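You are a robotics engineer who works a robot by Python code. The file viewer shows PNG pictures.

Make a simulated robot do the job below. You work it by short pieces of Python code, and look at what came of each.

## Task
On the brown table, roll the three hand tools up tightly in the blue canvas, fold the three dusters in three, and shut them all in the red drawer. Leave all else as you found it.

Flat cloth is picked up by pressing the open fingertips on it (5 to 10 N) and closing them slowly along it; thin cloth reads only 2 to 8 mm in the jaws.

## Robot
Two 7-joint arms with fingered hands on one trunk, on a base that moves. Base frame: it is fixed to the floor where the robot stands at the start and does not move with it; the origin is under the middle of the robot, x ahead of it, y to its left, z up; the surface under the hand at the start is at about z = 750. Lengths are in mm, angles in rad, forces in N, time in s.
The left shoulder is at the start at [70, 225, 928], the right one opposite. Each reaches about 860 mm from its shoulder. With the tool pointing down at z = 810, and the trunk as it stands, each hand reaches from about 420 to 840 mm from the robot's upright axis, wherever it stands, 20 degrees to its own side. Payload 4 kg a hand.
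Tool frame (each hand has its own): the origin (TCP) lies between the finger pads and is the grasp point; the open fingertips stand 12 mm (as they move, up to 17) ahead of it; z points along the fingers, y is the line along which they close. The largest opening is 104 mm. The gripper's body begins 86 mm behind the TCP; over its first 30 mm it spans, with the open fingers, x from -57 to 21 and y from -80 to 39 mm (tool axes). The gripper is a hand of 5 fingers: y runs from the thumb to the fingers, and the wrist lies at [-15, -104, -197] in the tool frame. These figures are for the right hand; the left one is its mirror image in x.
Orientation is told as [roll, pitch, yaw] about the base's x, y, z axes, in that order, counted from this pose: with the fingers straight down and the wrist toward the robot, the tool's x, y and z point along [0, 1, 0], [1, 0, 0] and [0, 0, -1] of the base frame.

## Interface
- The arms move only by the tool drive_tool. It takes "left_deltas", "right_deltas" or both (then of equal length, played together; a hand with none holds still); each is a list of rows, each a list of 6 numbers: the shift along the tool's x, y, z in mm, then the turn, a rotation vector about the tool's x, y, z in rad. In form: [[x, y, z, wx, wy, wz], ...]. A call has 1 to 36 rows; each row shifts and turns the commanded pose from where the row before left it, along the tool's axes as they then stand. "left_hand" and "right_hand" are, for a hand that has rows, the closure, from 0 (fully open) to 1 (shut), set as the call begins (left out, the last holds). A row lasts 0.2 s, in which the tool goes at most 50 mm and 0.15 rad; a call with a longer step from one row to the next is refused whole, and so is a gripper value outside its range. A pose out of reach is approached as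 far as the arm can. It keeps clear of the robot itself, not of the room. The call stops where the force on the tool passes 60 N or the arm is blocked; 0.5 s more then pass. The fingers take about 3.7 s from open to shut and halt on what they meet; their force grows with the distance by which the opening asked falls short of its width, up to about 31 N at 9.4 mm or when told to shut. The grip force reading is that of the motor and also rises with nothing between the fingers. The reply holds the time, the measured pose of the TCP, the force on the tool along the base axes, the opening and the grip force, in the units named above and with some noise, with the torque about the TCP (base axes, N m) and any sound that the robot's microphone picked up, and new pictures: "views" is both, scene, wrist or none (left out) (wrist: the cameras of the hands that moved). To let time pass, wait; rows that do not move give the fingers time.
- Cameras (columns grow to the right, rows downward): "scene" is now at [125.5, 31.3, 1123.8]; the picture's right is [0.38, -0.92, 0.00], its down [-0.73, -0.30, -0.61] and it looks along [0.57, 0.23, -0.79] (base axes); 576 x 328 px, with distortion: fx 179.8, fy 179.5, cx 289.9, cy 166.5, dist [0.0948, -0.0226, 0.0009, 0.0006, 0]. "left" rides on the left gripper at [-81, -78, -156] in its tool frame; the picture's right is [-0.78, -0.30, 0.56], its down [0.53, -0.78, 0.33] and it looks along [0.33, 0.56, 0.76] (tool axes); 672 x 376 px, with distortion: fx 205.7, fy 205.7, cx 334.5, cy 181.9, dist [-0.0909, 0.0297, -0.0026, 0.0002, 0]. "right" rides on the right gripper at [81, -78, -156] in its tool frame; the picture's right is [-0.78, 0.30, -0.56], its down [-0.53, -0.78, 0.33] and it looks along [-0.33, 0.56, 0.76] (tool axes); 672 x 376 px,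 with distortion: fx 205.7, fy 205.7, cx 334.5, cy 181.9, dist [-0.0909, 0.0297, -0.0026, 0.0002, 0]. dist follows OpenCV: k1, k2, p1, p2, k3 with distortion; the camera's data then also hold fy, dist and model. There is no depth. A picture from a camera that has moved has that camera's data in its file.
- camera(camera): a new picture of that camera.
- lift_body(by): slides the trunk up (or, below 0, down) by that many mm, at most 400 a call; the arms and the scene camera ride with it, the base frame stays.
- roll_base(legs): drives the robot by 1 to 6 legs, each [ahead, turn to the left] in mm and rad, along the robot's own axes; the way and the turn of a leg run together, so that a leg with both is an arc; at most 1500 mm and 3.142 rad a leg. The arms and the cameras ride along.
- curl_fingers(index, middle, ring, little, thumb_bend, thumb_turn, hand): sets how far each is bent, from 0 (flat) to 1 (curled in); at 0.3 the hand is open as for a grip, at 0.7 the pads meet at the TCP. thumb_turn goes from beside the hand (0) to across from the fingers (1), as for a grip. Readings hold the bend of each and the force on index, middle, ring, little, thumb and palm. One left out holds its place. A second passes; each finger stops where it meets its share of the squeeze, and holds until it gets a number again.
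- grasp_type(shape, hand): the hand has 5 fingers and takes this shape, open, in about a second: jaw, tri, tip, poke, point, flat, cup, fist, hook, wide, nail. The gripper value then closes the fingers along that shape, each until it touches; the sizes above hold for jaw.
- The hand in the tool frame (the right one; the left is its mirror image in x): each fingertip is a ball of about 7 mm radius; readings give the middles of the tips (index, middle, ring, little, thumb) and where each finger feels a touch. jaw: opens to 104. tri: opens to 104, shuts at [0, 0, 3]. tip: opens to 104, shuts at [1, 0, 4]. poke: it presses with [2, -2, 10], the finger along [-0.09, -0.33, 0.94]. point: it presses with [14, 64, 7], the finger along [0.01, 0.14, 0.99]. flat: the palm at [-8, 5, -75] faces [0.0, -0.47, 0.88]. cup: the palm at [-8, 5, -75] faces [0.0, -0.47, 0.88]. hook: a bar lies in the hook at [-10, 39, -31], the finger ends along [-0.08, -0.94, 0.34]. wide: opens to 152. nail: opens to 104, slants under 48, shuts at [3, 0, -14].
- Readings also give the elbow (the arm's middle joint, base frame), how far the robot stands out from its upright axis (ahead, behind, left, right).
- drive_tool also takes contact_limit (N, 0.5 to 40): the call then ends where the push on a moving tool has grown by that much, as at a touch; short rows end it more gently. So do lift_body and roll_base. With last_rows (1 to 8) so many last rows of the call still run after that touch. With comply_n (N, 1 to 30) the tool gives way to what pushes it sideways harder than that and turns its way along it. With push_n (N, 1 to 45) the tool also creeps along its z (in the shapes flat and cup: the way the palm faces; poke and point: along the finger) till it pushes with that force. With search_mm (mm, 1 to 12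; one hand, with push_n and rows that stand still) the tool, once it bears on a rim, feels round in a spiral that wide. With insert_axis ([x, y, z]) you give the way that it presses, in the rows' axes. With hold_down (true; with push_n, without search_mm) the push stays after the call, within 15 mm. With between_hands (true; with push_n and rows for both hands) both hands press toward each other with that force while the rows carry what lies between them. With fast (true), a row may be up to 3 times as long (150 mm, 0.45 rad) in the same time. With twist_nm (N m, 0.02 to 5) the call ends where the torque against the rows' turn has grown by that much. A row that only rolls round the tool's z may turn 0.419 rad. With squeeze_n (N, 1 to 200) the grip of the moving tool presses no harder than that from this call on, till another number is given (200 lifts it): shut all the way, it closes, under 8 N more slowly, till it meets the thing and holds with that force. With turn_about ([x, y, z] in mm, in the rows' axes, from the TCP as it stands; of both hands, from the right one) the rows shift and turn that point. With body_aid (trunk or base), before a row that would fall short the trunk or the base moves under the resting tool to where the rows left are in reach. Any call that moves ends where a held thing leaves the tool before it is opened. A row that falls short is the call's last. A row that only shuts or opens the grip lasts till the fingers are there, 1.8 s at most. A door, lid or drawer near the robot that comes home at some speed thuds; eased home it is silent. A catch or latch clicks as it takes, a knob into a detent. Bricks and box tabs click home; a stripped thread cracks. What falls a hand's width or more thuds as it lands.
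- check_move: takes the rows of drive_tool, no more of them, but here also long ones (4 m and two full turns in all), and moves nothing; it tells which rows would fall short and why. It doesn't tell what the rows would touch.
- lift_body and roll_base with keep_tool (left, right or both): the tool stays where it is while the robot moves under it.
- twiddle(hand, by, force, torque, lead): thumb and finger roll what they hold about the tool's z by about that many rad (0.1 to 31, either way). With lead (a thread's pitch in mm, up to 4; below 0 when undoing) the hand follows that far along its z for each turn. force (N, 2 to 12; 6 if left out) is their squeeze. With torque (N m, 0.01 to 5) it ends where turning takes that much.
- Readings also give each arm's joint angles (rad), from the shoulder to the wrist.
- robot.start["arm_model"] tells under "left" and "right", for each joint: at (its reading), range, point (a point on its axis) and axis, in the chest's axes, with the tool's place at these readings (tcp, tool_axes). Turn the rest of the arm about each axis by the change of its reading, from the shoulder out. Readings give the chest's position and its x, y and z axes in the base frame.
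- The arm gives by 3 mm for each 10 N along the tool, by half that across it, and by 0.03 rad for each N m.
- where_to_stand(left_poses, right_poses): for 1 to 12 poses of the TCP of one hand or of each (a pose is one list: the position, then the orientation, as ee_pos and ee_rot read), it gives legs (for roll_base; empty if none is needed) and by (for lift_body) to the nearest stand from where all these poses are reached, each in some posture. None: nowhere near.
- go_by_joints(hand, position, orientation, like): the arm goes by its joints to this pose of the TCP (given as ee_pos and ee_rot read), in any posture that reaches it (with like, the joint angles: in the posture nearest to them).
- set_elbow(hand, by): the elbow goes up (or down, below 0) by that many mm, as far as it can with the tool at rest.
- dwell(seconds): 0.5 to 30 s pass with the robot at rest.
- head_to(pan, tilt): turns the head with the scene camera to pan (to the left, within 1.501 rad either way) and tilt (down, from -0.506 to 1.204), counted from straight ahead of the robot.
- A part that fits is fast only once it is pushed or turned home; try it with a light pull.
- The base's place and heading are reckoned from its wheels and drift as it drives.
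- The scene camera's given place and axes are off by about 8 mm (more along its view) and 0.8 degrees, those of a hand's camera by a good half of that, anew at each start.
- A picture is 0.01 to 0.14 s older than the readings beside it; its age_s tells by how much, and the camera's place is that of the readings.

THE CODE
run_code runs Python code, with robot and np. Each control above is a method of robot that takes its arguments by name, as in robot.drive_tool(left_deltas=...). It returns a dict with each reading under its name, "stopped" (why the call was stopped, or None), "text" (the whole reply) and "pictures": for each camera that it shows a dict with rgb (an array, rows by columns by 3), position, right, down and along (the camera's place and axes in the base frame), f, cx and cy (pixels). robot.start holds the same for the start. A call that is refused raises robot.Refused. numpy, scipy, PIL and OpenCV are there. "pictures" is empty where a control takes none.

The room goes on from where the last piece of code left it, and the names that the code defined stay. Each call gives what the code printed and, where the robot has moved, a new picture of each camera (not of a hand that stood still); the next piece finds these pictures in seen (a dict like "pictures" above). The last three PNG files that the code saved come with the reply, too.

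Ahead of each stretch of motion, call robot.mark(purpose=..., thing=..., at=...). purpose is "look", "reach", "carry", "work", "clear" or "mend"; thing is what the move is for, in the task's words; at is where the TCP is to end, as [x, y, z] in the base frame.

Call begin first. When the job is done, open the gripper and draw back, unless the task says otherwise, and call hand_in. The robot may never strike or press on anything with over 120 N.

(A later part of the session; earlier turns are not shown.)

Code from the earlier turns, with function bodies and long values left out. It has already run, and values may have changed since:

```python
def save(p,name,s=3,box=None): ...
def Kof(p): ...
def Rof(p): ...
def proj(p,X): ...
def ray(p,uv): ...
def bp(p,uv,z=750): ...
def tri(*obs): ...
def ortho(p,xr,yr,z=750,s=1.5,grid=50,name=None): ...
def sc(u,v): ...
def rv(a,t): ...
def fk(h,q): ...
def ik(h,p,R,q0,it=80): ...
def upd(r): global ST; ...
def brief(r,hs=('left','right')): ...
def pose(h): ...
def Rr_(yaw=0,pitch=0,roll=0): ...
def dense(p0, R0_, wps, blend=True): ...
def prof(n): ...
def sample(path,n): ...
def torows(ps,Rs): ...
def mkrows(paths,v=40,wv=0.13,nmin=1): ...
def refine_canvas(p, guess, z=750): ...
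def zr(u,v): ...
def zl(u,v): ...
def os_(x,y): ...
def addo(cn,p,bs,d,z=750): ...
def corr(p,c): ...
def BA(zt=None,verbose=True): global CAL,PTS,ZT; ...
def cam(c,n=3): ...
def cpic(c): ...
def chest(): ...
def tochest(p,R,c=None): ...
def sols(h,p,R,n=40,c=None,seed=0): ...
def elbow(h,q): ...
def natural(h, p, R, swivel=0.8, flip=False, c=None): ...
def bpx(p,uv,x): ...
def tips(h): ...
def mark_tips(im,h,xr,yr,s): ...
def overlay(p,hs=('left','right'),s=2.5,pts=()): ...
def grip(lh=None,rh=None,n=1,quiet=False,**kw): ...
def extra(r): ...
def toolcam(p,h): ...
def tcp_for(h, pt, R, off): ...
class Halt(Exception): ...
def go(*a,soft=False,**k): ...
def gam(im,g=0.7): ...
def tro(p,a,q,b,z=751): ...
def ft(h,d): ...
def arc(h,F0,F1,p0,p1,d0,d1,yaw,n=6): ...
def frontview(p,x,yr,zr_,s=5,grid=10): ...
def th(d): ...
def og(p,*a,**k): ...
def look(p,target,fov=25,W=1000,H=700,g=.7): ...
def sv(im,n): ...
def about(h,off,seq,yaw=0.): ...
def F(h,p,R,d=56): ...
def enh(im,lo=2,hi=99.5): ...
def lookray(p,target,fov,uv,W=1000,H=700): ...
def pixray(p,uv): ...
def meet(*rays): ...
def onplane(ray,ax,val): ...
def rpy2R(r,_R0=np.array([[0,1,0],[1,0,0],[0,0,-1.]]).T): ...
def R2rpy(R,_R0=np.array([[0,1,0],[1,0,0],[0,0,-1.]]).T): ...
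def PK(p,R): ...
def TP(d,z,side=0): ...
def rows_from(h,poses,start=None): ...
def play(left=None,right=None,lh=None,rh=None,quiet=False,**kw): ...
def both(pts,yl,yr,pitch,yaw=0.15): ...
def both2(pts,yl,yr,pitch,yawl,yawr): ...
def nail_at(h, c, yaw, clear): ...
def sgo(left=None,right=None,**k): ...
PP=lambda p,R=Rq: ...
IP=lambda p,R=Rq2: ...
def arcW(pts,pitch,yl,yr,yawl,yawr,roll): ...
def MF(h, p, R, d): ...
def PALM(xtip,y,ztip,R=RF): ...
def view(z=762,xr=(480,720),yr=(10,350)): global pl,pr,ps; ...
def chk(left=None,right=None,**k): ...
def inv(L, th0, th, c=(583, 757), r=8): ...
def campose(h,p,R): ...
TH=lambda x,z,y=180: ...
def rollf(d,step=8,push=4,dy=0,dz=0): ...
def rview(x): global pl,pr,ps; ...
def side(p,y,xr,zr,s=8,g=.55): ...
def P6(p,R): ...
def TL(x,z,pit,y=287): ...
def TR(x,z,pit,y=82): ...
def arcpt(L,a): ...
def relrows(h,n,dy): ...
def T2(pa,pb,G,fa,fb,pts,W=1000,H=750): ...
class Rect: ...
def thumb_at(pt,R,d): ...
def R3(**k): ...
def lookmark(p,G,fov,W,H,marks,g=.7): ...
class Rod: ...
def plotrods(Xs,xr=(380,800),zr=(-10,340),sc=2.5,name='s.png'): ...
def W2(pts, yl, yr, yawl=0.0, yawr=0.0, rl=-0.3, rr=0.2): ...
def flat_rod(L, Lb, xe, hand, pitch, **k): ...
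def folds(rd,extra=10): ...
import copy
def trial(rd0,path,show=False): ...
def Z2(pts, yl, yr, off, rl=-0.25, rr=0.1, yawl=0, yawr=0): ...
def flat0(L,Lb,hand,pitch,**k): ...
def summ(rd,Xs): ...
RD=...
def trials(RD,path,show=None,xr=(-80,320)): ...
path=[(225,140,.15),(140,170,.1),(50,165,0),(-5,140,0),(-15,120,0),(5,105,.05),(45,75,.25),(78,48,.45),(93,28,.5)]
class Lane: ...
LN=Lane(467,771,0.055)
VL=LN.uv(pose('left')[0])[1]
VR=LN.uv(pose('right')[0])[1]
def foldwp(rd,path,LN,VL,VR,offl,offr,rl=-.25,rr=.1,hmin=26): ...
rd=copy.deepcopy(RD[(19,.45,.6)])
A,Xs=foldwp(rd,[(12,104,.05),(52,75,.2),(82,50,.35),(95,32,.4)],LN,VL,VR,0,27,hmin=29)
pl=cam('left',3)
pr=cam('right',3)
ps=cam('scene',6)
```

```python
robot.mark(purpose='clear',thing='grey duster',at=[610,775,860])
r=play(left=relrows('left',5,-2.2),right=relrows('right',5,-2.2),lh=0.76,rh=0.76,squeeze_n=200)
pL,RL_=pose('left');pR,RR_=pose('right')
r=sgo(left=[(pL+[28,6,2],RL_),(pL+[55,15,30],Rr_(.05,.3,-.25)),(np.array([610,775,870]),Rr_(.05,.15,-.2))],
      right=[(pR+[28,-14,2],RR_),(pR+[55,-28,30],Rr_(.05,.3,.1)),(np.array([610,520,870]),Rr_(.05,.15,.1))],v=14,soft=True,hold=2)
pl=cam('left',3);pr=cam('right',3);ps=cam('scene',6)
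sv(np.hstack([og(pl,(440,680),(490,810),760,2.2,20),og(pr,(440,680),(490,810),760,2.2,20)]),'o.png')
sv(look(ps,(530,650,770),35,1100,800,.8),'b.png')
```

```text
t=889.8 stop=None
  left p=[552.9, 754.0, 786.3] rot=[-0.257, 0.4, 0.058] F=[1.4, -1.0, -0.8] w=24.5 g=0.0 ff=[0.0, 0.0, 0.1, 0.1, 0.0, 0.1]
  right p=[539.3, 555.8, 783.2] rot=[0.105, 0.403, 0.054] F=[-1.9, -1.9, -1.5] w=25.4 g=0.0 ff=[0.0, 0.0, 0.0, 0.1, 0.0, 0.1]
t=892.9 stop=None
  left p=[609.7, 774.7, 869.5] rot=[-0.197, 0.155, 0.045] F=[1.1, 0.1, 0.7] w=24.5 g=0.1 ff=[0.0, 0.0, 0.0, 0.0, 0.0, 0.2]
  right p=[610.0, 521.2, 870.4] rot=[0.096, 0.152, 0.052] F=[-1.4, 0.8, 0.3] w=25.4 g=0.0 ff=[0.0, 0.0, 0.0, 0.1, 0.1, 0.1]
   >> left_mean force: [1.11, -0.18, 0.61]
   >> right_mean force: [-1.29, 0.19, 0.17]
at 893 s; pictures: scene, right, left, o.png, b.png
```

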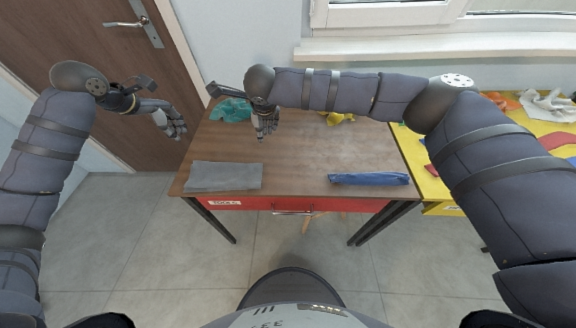

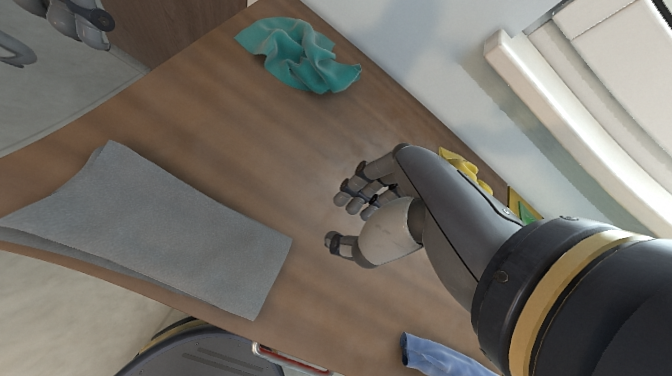

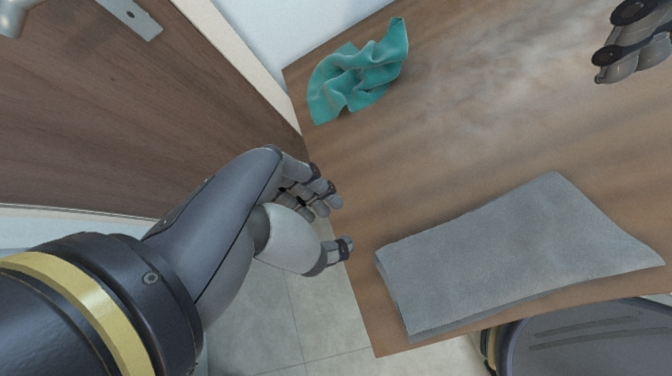

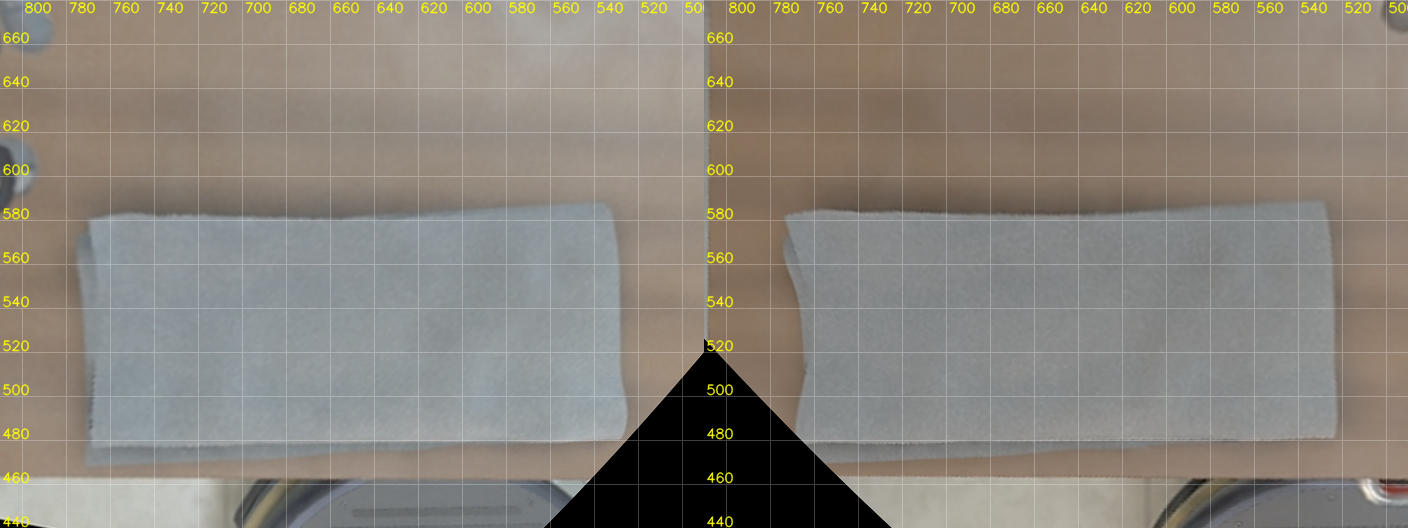

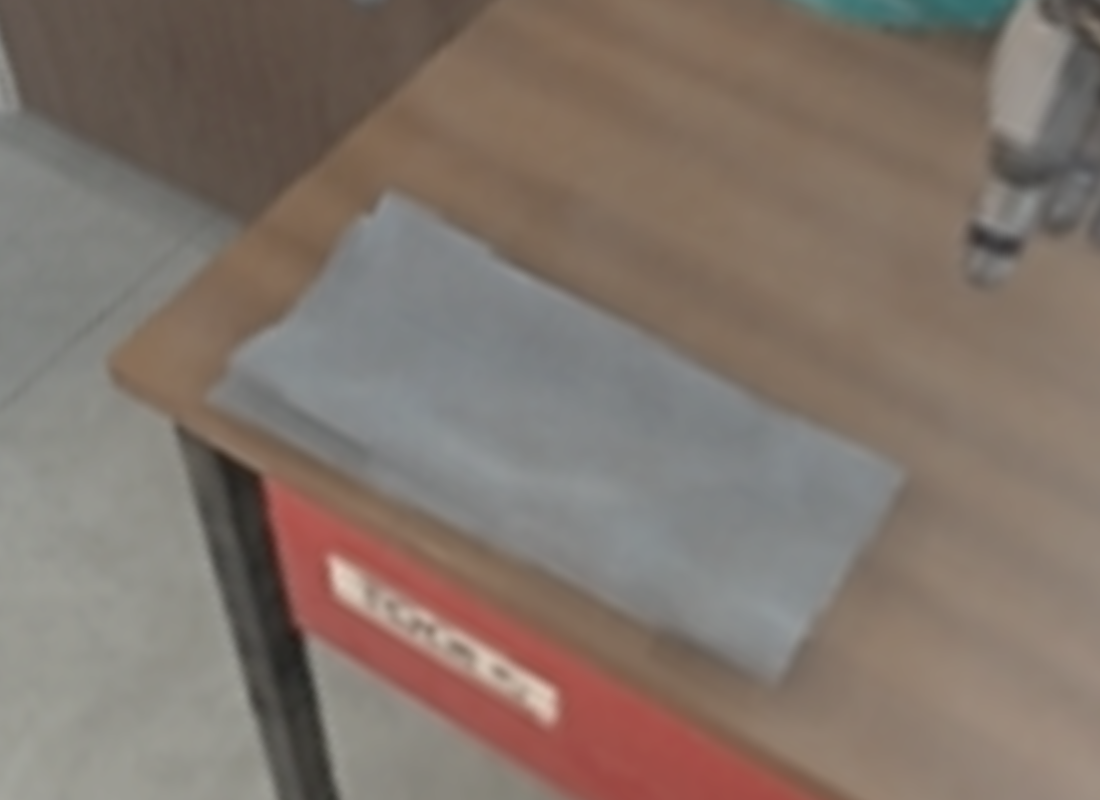

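```python
pl=cam('left',10);pr=cam('right',10);tl0,tr0=pl,pr
RB=Rect(pl,pr,(895,675,770),280,g=.75);RB.show('a.png')
sv(np.hstack([look(pl,(895,675,770),40,750,750,.75),look(pr,(895,675,770),40,750,750,.75)]),'b.png')
print(pl['position'],pr['position'])
```

```text
[ 564.40183427  723.15039232 1047.92287876] [ 550.78373659  588.63243726 1047.97569982]
at 893 s; pictures: a.png, b.png
```

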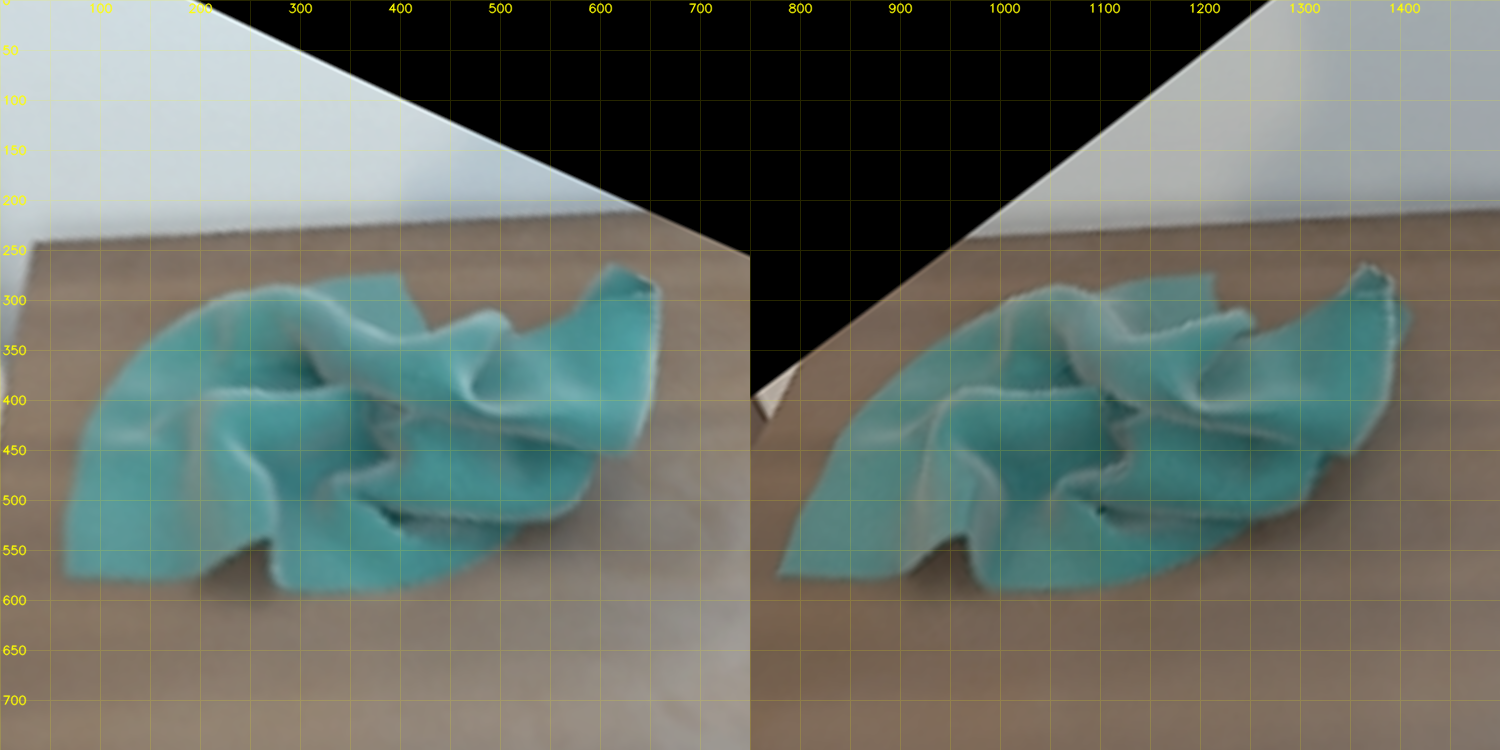

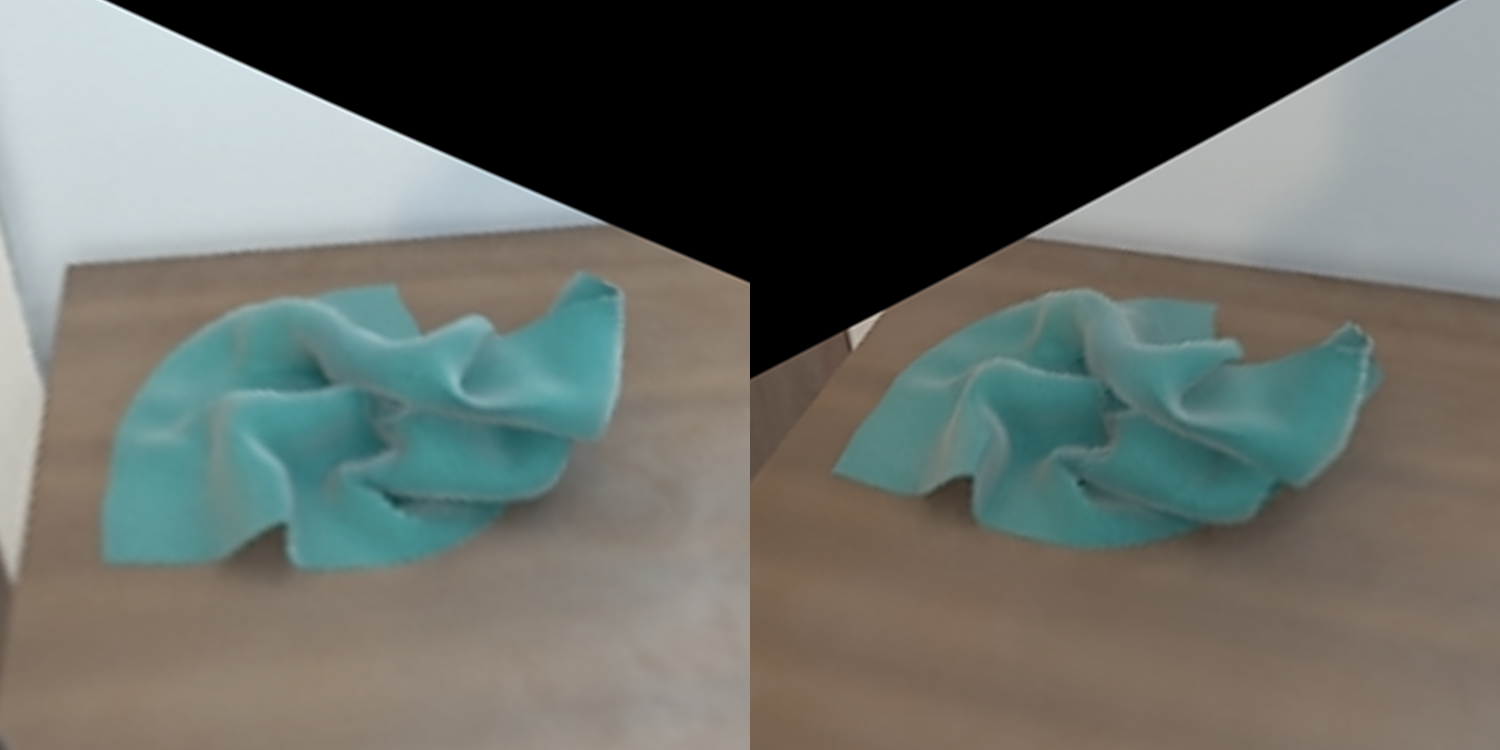

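```python
for nm,(ua,ub,v) in dict(c1=(65,778,576),c2=(398,1215,274),e1=(195,900,579),arch=(265,960,540),e2=(283,985,588),e3=(400,1095,590),e4=(515,1245,528),tip=(610,1365,265),k=(635,1352,453),n=(497,1240,311)).items(): print(nm,RB.tri(ua,ub,v))
def onz(R_,cam_i,u,v,z=751):
    p=(R_.pa,R_.pb)[cam_i];d=R_.pt(u-(R_.W if cam_i else 0),v)-p['position'];return onplane((p['position'],d),2,z)
E=np.array([onz(RB,0,*q) for q in [(65,576),(65,520),(80,450),(105,385),(150,340),(200,305),(270,286),(330,279),(398,274)]]);print(E[:,:2],np.linalg.norm(np.diff(E,axis=0),axis=1).sum())
for yaw in (0,.3,.6):
  for pit in (0,-.3,-.6):
    print(yaw,pit,chk(left=[((780,770,830),Rr_(yaw,pit,-.1)),((838,768,763),Rr_(yaw,pit,-.1))])[:110])
```

```text
c1 [831.6 788.3 743.4]
c2 [998.4 650.6 742.5]
e1 [821.4 744.1 748.6]
arch [821.  720.3 765.5]
e2 [814.7 715.3 748.6]
e3 [806.2 677.8 753.1]
e4 [838.2 631.7 743. ]
tip [917.2 583.1 798.1]
k [841.4 592.2 772.7]
n [899.2 630.  793.3]
[[824.9 786.7]
 [850.4 788.6]
 [885.5 785.8]
 [922.2 778.5]
 [949.4 761.5]
 [971.8 740.6]
 [982.8 709.9]
 [985.5 683.1]
 [986.3 652.6]] 250.970143450362
0 0 left hand would fall short: row 9 (row 9: the arm is stretched; short by 10.0 mm and 0.0 rad; the last pose is
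0 -0.3 every row is in reach
0 -0.6 every row is in reach
0.3 0 every row is in reach
0.3 -0.3 every row is in reach
0.3 -0.6 every row is in reach
0.6 0 every row is in reach
0.6 -0.3 every row is in reach
0.6 -0.6 every row is in reach
at 893 s; pictures: scene
```

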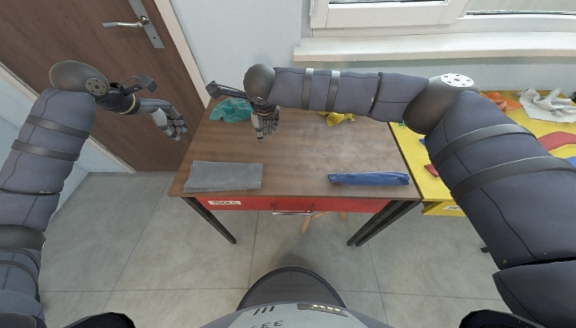

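```python
def thumbT(pt,R,d): return np.array(pt,float)-R@np.array([0,-d/2,3])
Ra=Rr_(1.45,.6,-.05);Rb=Rr_(1.45,1.0,-.05)
P=[P6(thumbT((840,771,757.5),Ra,75),Ra),P6(thumbT((840,817,757.5),Rb,15),Rb),P6(thumbT((840,771,800),Ra,75),Ra)]
r=robot.where_to_stand(left_poses=P);print(r['text'][:400])
print(chk(left=[((720,800,860),Rr_(.8,.3,-.1)),(thumbT((840,771,790),Ra,75),Ra),(thumbT((840,771,757.5),Ra,75),Ra),(thumbT((840,817,757.5),Rb,15),Rb)]))
```

```text
legs: [[0.0, 0.588], [270.4, 0.0], [0.0, -0.588]]
by: -100.0
left hand would fall short: row 9, 10, 11, 12, 13, 14, 15, 16, 17 (row 9: the arm is stretched; short by 6.0 mm and 0.017 rad; no clear posture reaches the last pose from here; it does with the base 200.0 mm ahead and 0.0 to the left and the trunk moved by -15
at 893 s; pictures: scene
```

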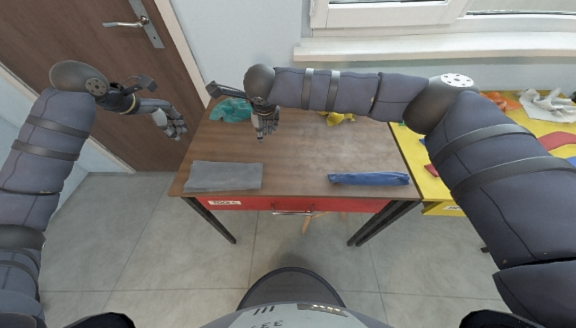

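```python
for yaw in (1.1,1.3,1.55):
  for pit in (0,-.25):
    for rol in (0,-.2):
        R=Rr_(yaw,pit,rol)
        print(yaw,pit,rol,chk(left=[((740,780,860),Rr_(yaw*.6,pit,rol)),((835,766,800),R),((840,766,760),R)])[:230])
```

```text
1.1 0 0 left hand would fall short: row 9, 10, 11 (row 9: the arm is stretched; short by 17.0 mm and 0.07 rad; no clear posture reaches the last pose from here; it does with the base 100.0 mm ahead and 0.0 to the left; with body_aid the r
1.1 0 -0.2 every row is in reach
1.1 -0.25 0 left hand would fall short: row 11, 12 (row 11: the arm is stretched; short by 21.0 mm and 0.017 rad; the last pose is in reach with the trunk moved by -100.0 mm; with body_aid the robot looks for a place from which the rows are i
1.1 -0.25 -0.2 every row is in reach
1.3 0 0 left hand would fall short: row 10, 11, 12, 13 (row 10: the arm is stretched; short by 8.0 mm and 0.035 rad; no clear posture reaches the last pose from here; it does with the base 100.0 mm ahead and 0.0 to the left; with body_aid
1.3 0 -0.2 left hand would fall short: row 12, 13 (row 12: joint 4 at its end (1 is at the shoulder); short by 26.0 mm and 0.0 rad; the last pose is in reach with the trunk moved by -100.0 mm; with body_aid the robot looks for a place from w
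1.3 -0.25 0 left hand would fall short: row 12, 13, 14 (row 12: the arm is stretched; short by 22.0 mm and 0.105 rad; no clear posture reaches the last pose from here; it does with the base 100.0 mm ahead and 0.0 to the left; with body_aid th
1.3 -0.25 -0.2 left hand would fall short: row 12, 13 (row 12: joint 4 at its end (1 is at the shoulder); short by 10.0 mm and 0.0 rad; the last pose is in reach with the trunk moved by -50.0 mm; with body_aid the robot looks for a place from wh
1.55 0 0 left hand would fall short: row 11, 12, 13, 14, 15 (row 11: the arm is stretched; short by 3.0 mm and 0.017 rad; no clear posture reaches the last pose from here; it does with the base 200.0 mm ahead and 0.0 to the left; with body
1.55 0 -0.2 left hand would fall short: row 13, 14, 15 (row 13: the arm is stretched; short by 21.0 mm and 0.122 rad; no clear posture reaches the last pose from here; it does with the base 100.0 mm ahead and 0.0 to the left; with body_aid th
1.55 -0.25 0 left hand would fall short: row 12, 13, 14, 15 (row 12: the arm is stretched; short by 19.0 mm and 0.087 rad; no clear posture reaches the last pose from here; it does with the base 200.0 mm ahead and 0.0 to the left; with body_ai
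1.55 -0.25 -0.2 left hand would fall short: row 13, 14, 15 (row 13: the arm is stretched; short by 19.0 mm and 0.105 rad; no clear posture reaches the last pose from here; it does with the base 100.0 mm ahead and 0.0 to the left; with body_aid th
at 893 s; pictures: scene
```

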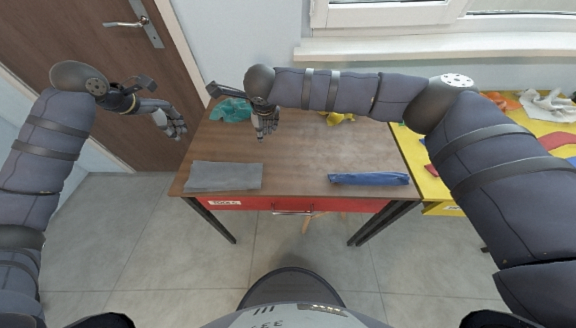

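```python
robot.mark(purpose='reach',thing='teal duster corner',at=[730,778,870])
r=upd(robot.roll_base(legs=[[120,0]]));print([l for l in r['text'].split('\n') if 'robot x' in l or 'ee_pos' in l or 'chest pos' in l],r['stopped'])
for yaw in (1.2,1.35,1.5):
  for pit,rol in ((0,0),(0,-.1)):
        R=Rr_(yaw,pit,rol)
        print(yaw,pit,rol,chk(left=[((835,766,810),R),((840,766,758),R)])[:230])
pl=cam('left',6);pr=cam('right',6);tl1,tr1=pl,pr
sv(np.hstack([og(pl,(780,1030),(540,830),751,2.5,20),og(pr,(780,1030),(540,830),751,2.5,20)]),'o.png')
RB=Rect(pl,pr,(895,675,770),280,g=.75);RB.show('a.png')
```

```text
['left_ee_pos: [726.5, 778.3, 868.5]', 'right_ee_pos: [727.3, 524.9, 869.2]', 'robot x, y, heading: [171.9, 415.5, 0.026]', 'chest position: [174.6, 416.6, 1099.9]'] None
1.2 0 0 every row is in reach
1.2 0 -0.1 every row is in reach
1.35 0 0 every row is in reach
1.35 0 -0.1 every row is in reach
1.5 0 0 every row is in reach
1.5 0 -0.1 every row is in reach
at 894 s; pictures: scene, right, left, o.png, a.png
```

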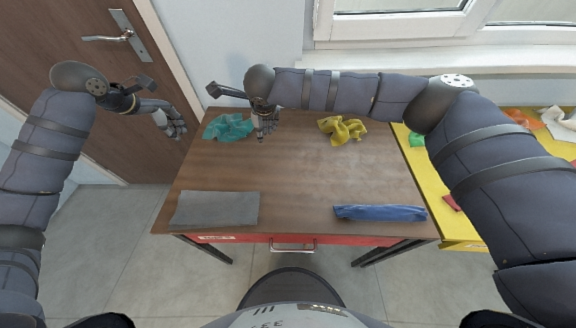

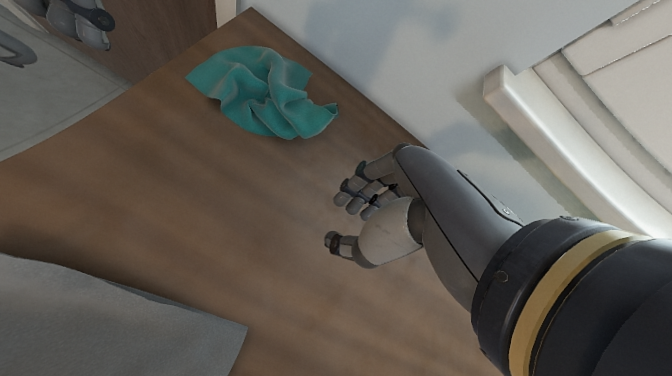

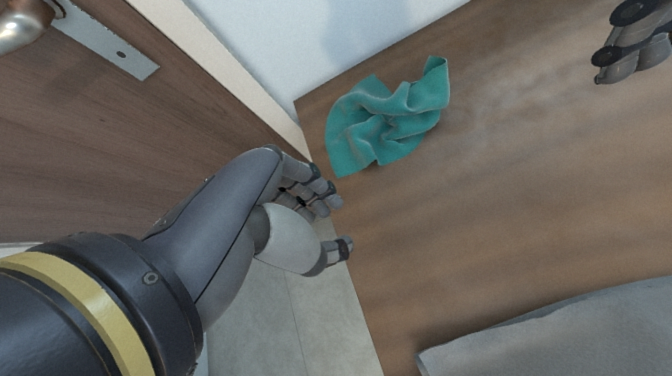

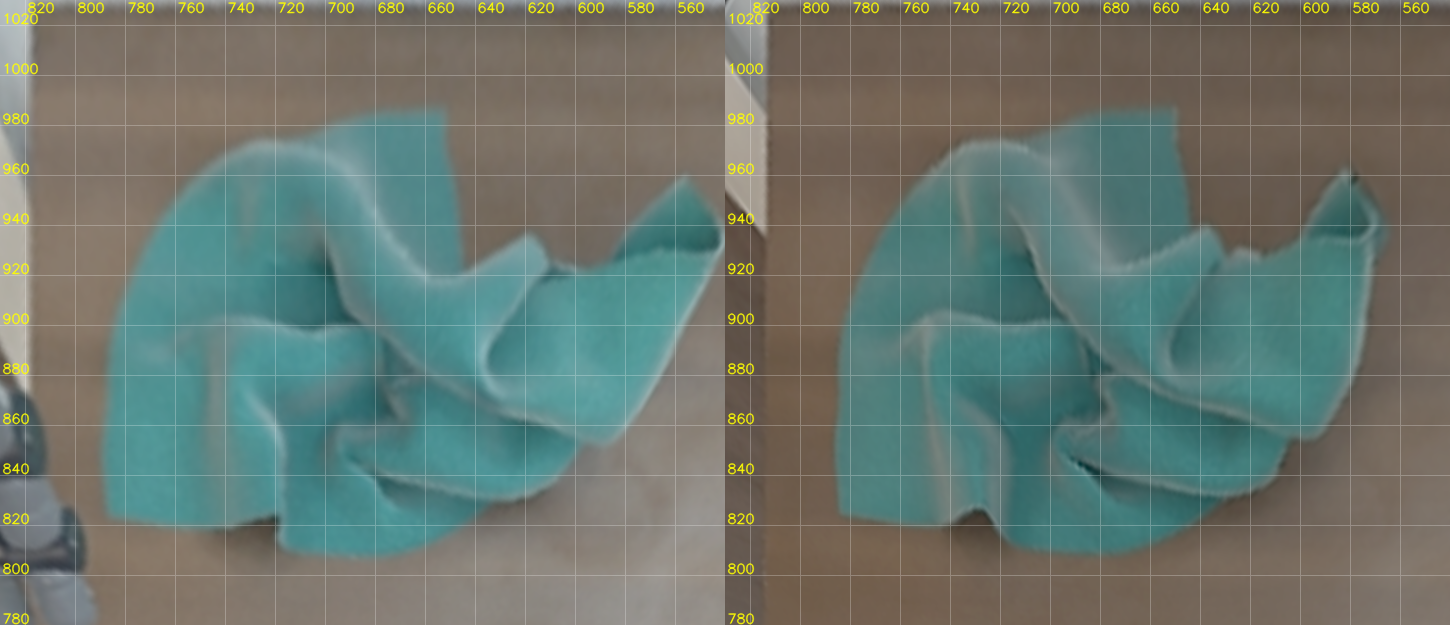

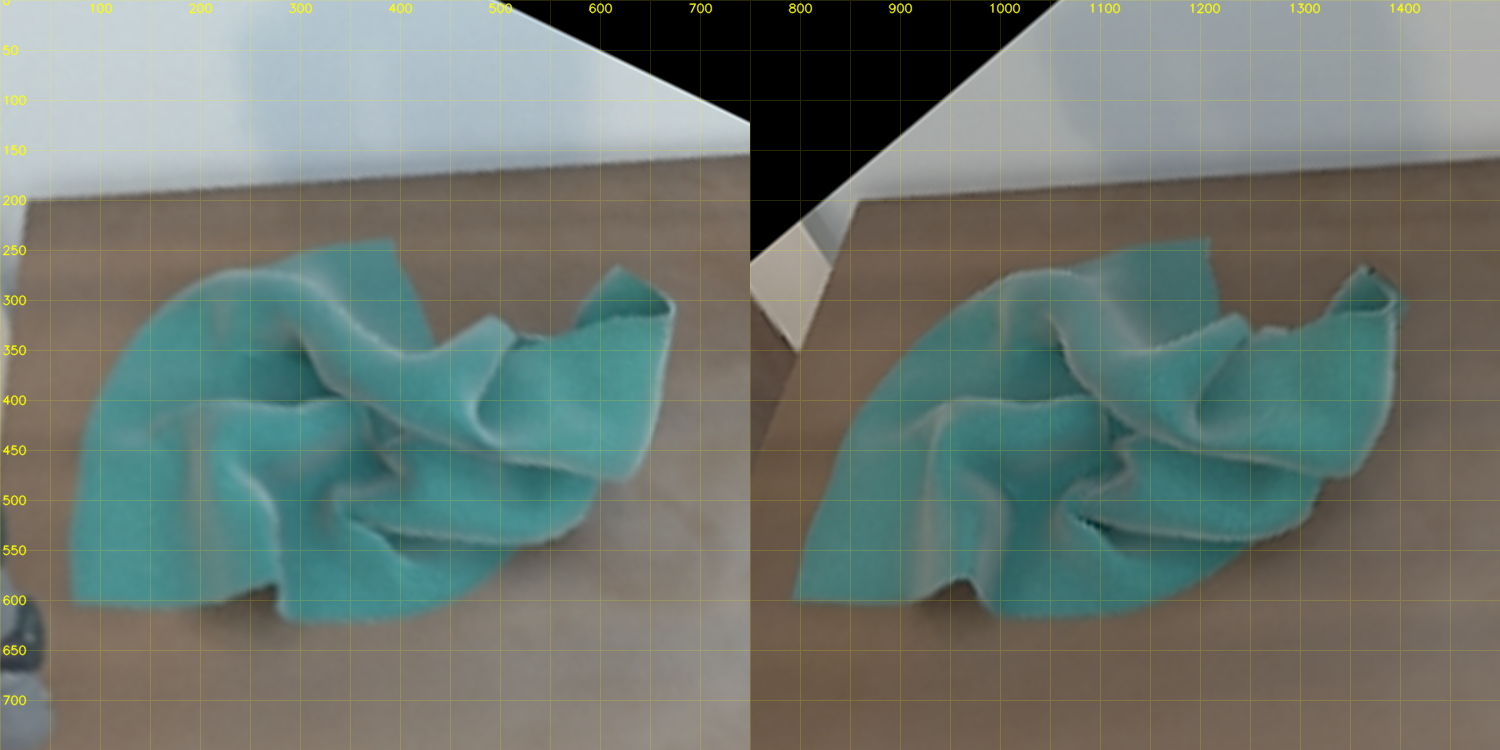

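```python
RT_=Rr_(1.5,0,0)
Lw=[((815,768,825),Rr_(1.2,0,-.05)),((841,762,790),RT_),((841,762,766),RT_)]
Rw=[((700,400,900),Rr_(.2,-.15,.5)),((690,340,915),Rr_(.3,-.3,.8))]
robot.mark(purpose='reach',thing='teal duster corner',at=[841,762,763])
r=sgo(left=Lw,right=Rw,v=25,lh=0.75,rh=0.72,soft=True)
pl=cam('left',3)
sv(mark_tips(og(pl,(790,900),(710,820),752,6,10),'left',(790,900),(710,820),6),'o.png');print(tips('left').round(1))
```

```text
t=897.9 stop=None
  left p=[840.3, 761.6, 767.0] rot=[0.0, 0.002, 1.499] F=[1.6, 0.3, -0.6] w=25.1 g=0.2 ff=[0.0, 0.0, 0.0, 0.0, 0.1, 0.0]
  right p=[688.6, 339.8, 915.4] rot=[0.801, -0.304, 0.298] F=[-1.4, 0.1, 0.3] w=28.8 g=0.0 ff=[0.1, 0.0, 0.0, 0.0, 0.0, 0.1]
[[847.9 780.2 762.8]
 [830.7 782.3 763.7]
 [813.2 783.1 767.2]
 [799.3 786.3 779.4]
 [838.1 740.7 764.4]]
at 898 s; pictures: scene, right, left, o.png
```

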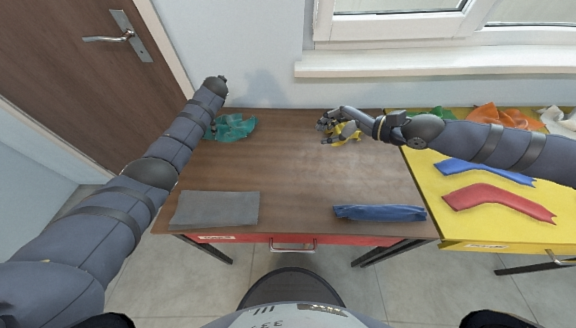

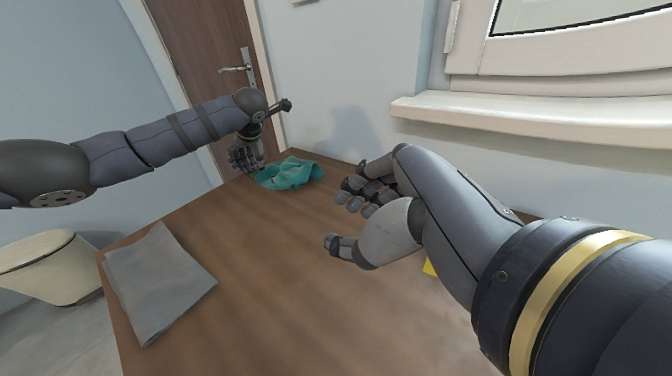

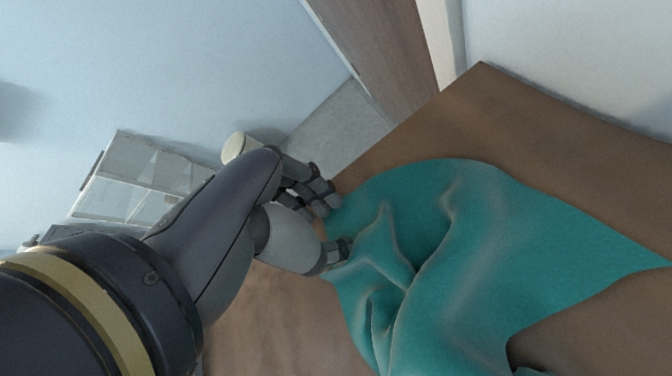

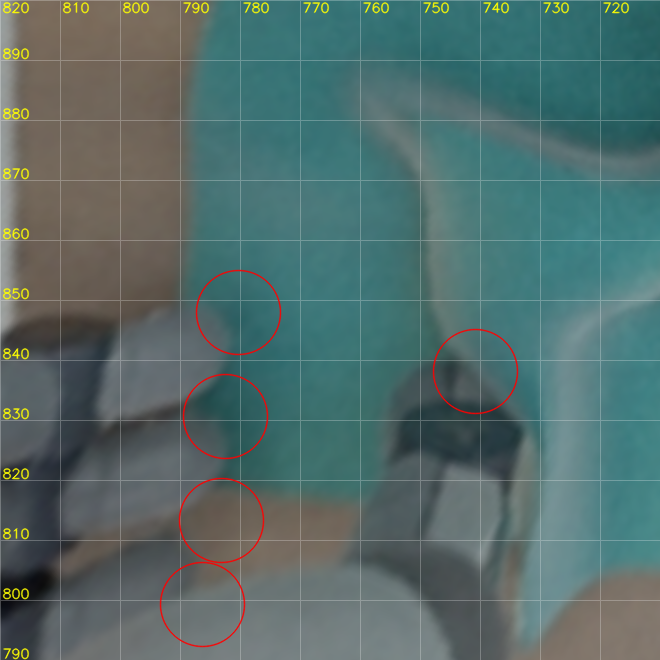

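```python
r=sgo(left=[((839,764.5,763),RT_)],v=4,soft=True,quiet=True)
r=grip(lh=1.0,n=8,push_n=5,squeeze_n=20)
pl=cam('left',3)
sv(look(pl,pose('left')[0],45,900,700,.7),'a.png')
```

```text
t=902.0 stop=None
  left p=[839.1, 764.4, 763.6] rot=[-0.004, 0.0, 1.499] F=[1.5, 1.5, 6.3] w=0.0 g=19.2 ff=[0.0, 0.0, 0.0, 0.1, 0.0, 0.0]
   >> left_mean force: [1.03, 0.67, 4.56]
   >> right_mean force: [-1.43, 0.0, 0.35]
at 902 s; pictures: scene, left, a.png
```

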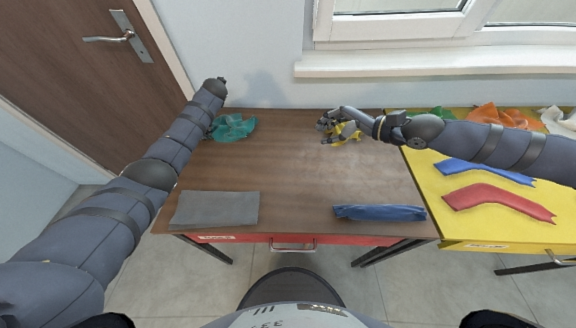

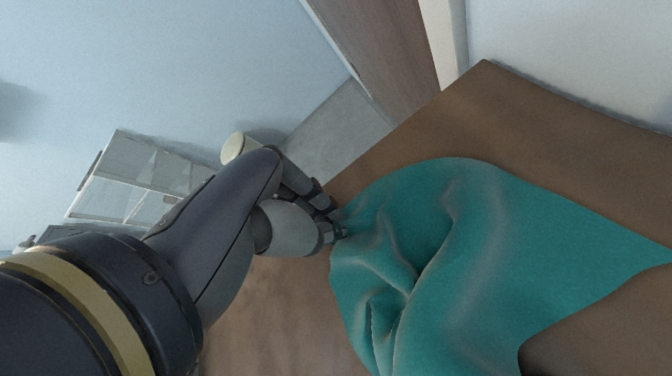

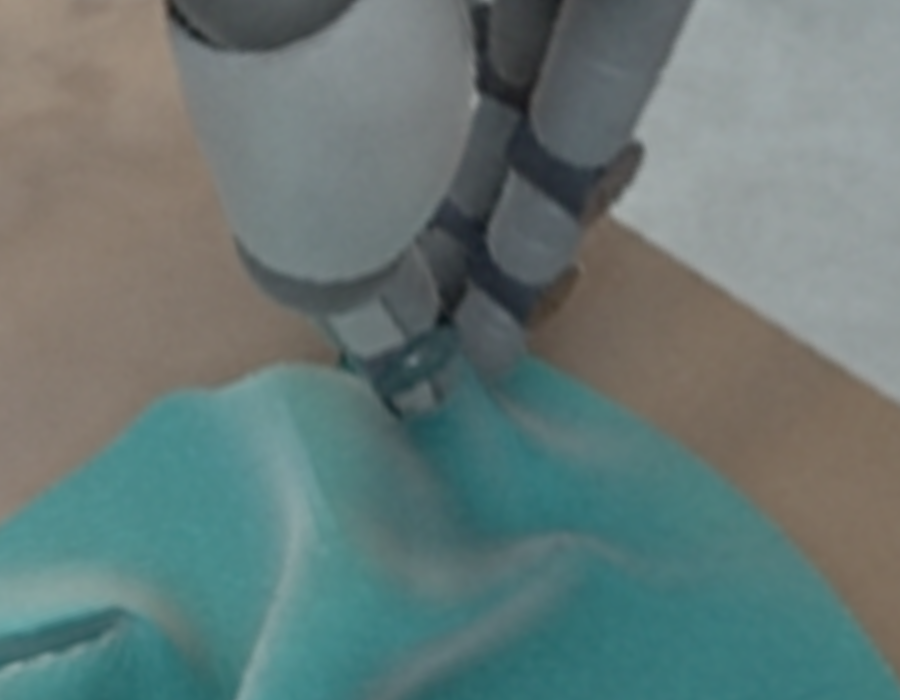

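```python
robot.mark(purpose='work',thing='teal duster: let it hang open',at=[760,570,1140])
Lw=[((839,760,830),RT_),((825,700,980),Rr_(1.1,-.1,0)),((760,570,1140),Rr_(.4,-.2,.15))]
r=sgo(left=Lw,v=25,soft=True,hold=4)
ps=cam('scene',4);pl=cam('left',3);pr=cam('right',4)
G=(760,570,950)
sv(np.hstack([look(pl,G,60,600,1000),look(pr,G,50,600,1000),look(ps,G,28,600,1000)]),'a.png')
print(pl['position'],pr['position'],ps['position'])
```

```text
t=907.1 stop=None
  left p=[761.0, 569.6, 1136.4] rot=[0.147, -0.195, 0.403] F=[1.7, 0.4, -1.3] w=0.0 g=20.1 ff=[0.0, 0.1, 0.0, 0.1, 0.0, 0.0]
   >> left_mean force: [1.5, 0.25, -1.42]
   >> right_mean force: [-2.96, -0.12, -0.5]
[ 708.98269493  435.04315433 1261.30961199] [ 581.36554628  249.33822597 1055.57327844] [ 309.13658579  423.92352422 1286.34134872]
at 911 s; pictures: scene, left, a.png
```

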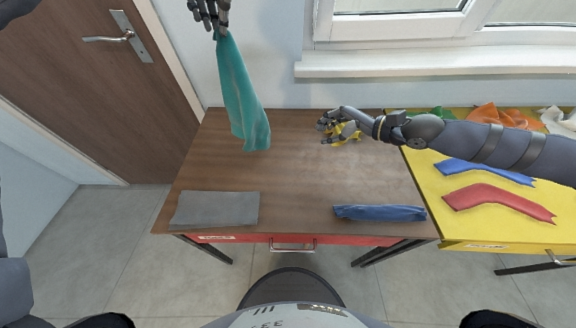

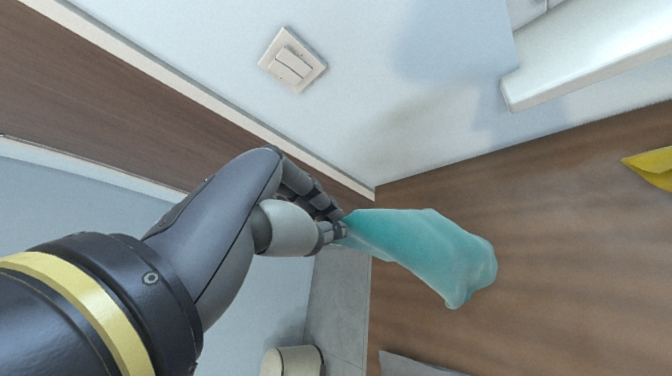

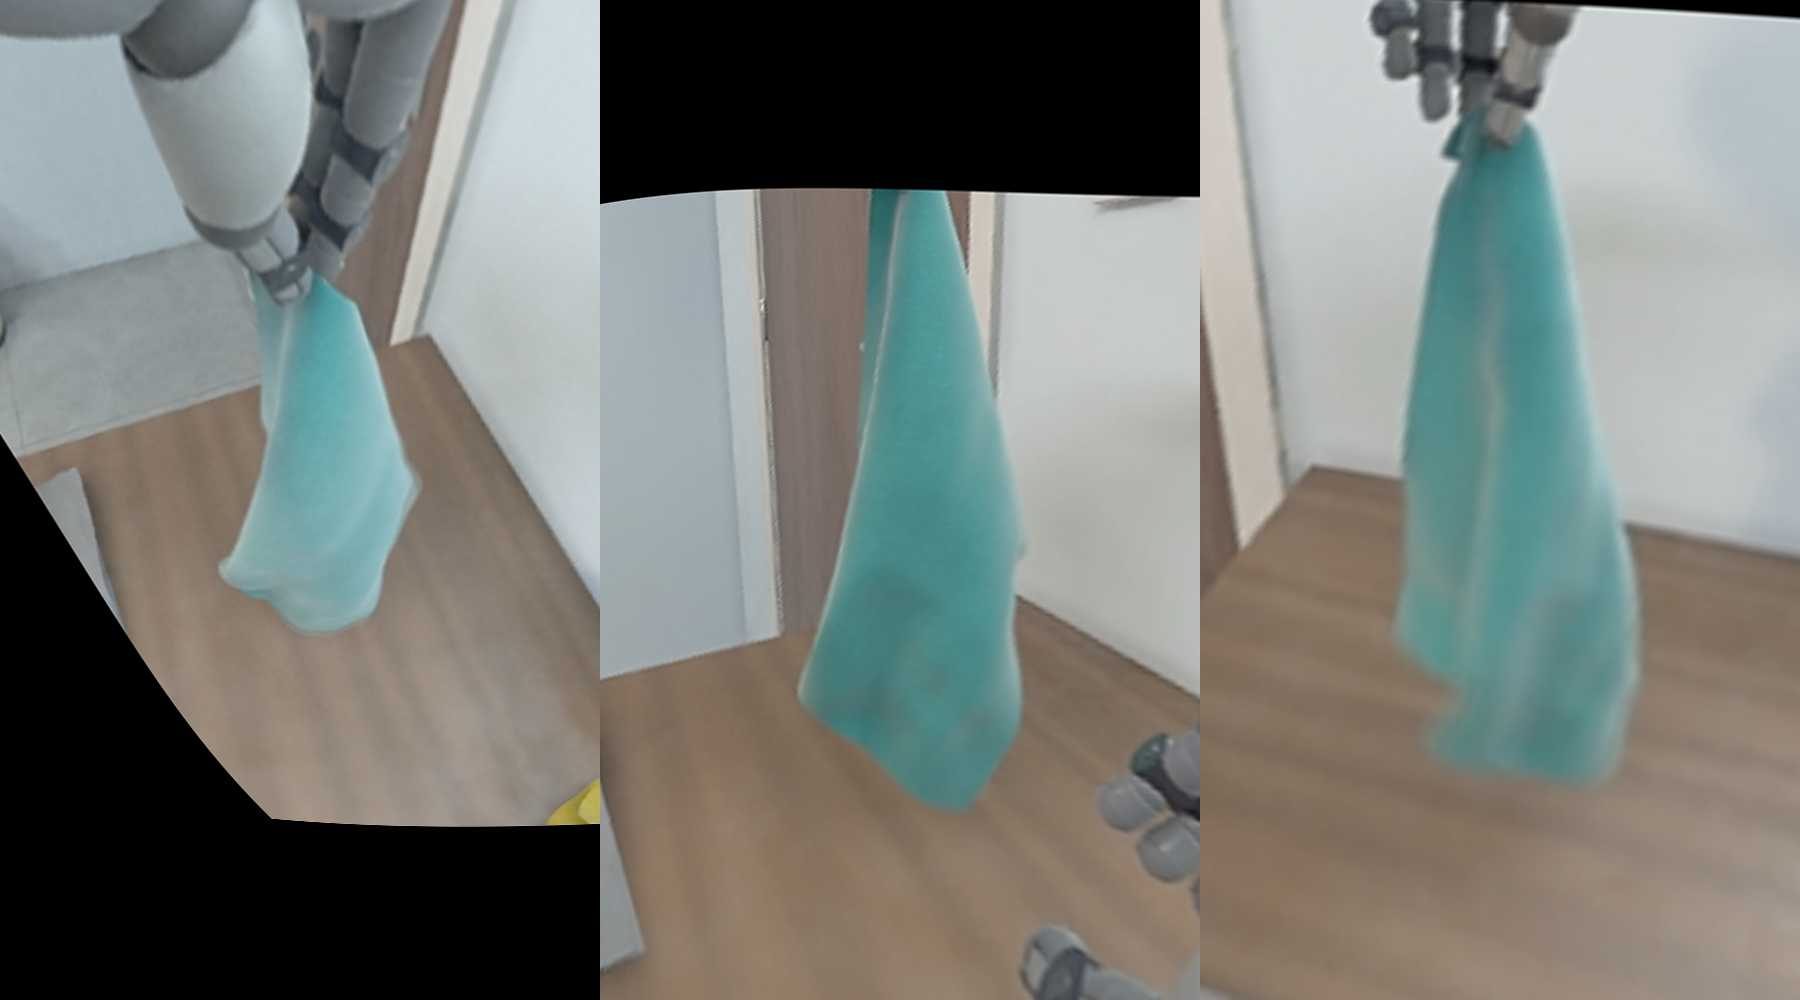

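```python
ps=cam('scene',4);pl=cam('left',4);pr=cam('right',4)
G=(775,560,900)
sv(np.hstack([look(pl,G,35,600,900),look(pr,G,28,600,900),look(ps,G,18,600,900)]),'a.png')
```

```text
at 911 s; pictures: a.png
```

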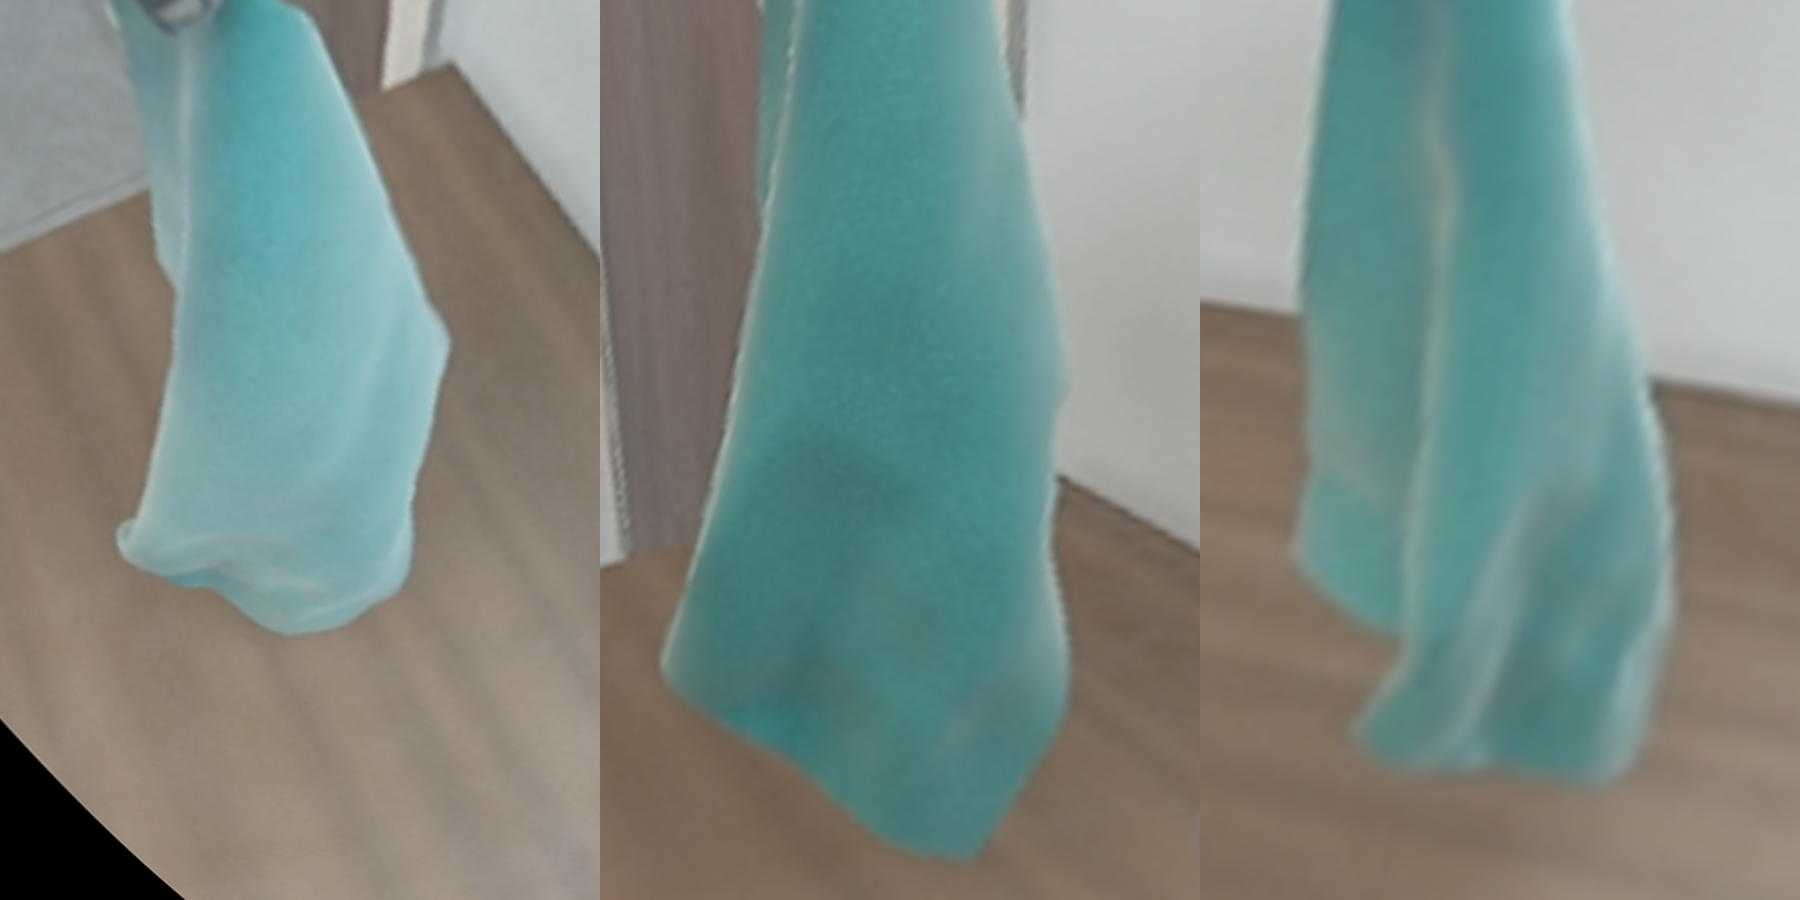

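```python
Lw=[((750,560,1142),Rr_(-.5,-.15,.15)),((735,550,1142),Rr_(-1.4,-.1,.15)),((720,540,1142),Rr_(-2.3,-.05,.15))]
print(chk(left=Lw));print(chk(left=Lw+[((720,540,1142),Rr_(-2.9,0,.15))]))
robot.mark(purpose='work',thing='teal duster: turn its free corner to the right hand',at=[720,540,1142])
r=sgo(left=Lw,v=25,wv=.13,soft=True,hold=5)
ps=cam('scene',4);pl=cam('left',4);pr=cam('right',4)
G=(720,540,930)
sv(np.hstack([look(pl,G,45,600,900),look(pr,G,42,600,900),look(ps,G,26,600,900)]),'a.png')
print(pl['position'],pr['position'],ps['position'])
```

```text
every row is in reach
left hand would fall short: row 25, 26 (row 25: joint 5, 6 at its end (1 is at the shoulder); short by 2.0 mm and 0.14 rad; the last pose is in reach with the trunk moved by 150.0 mm; with body_aid the robot looks for a place from which the rows are in reach)
t=916.9 stop=None
  left p=[720.1, 540.0, 1141.8] rot=[0.147, -0.044, -2.302] F=[1.7, 0.4, 0.0] w=0.0 g=19.6 ff=[0.0, 0.1, 0.0, 0.0, 0.0, 0.0]
   >> left_mean force: [1.63, 0.47, 0.09]
   >> right_mean force: [-1.88, -0.94, 0.64]
[ 696.52717959  668.98228284 1280.66483535] [ 581.36553376  249.3382844  1055.57328381] [ 309.1366353   423.8986166  1286.04145878]
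at 918 s; pictures: scene, left, a.png
```

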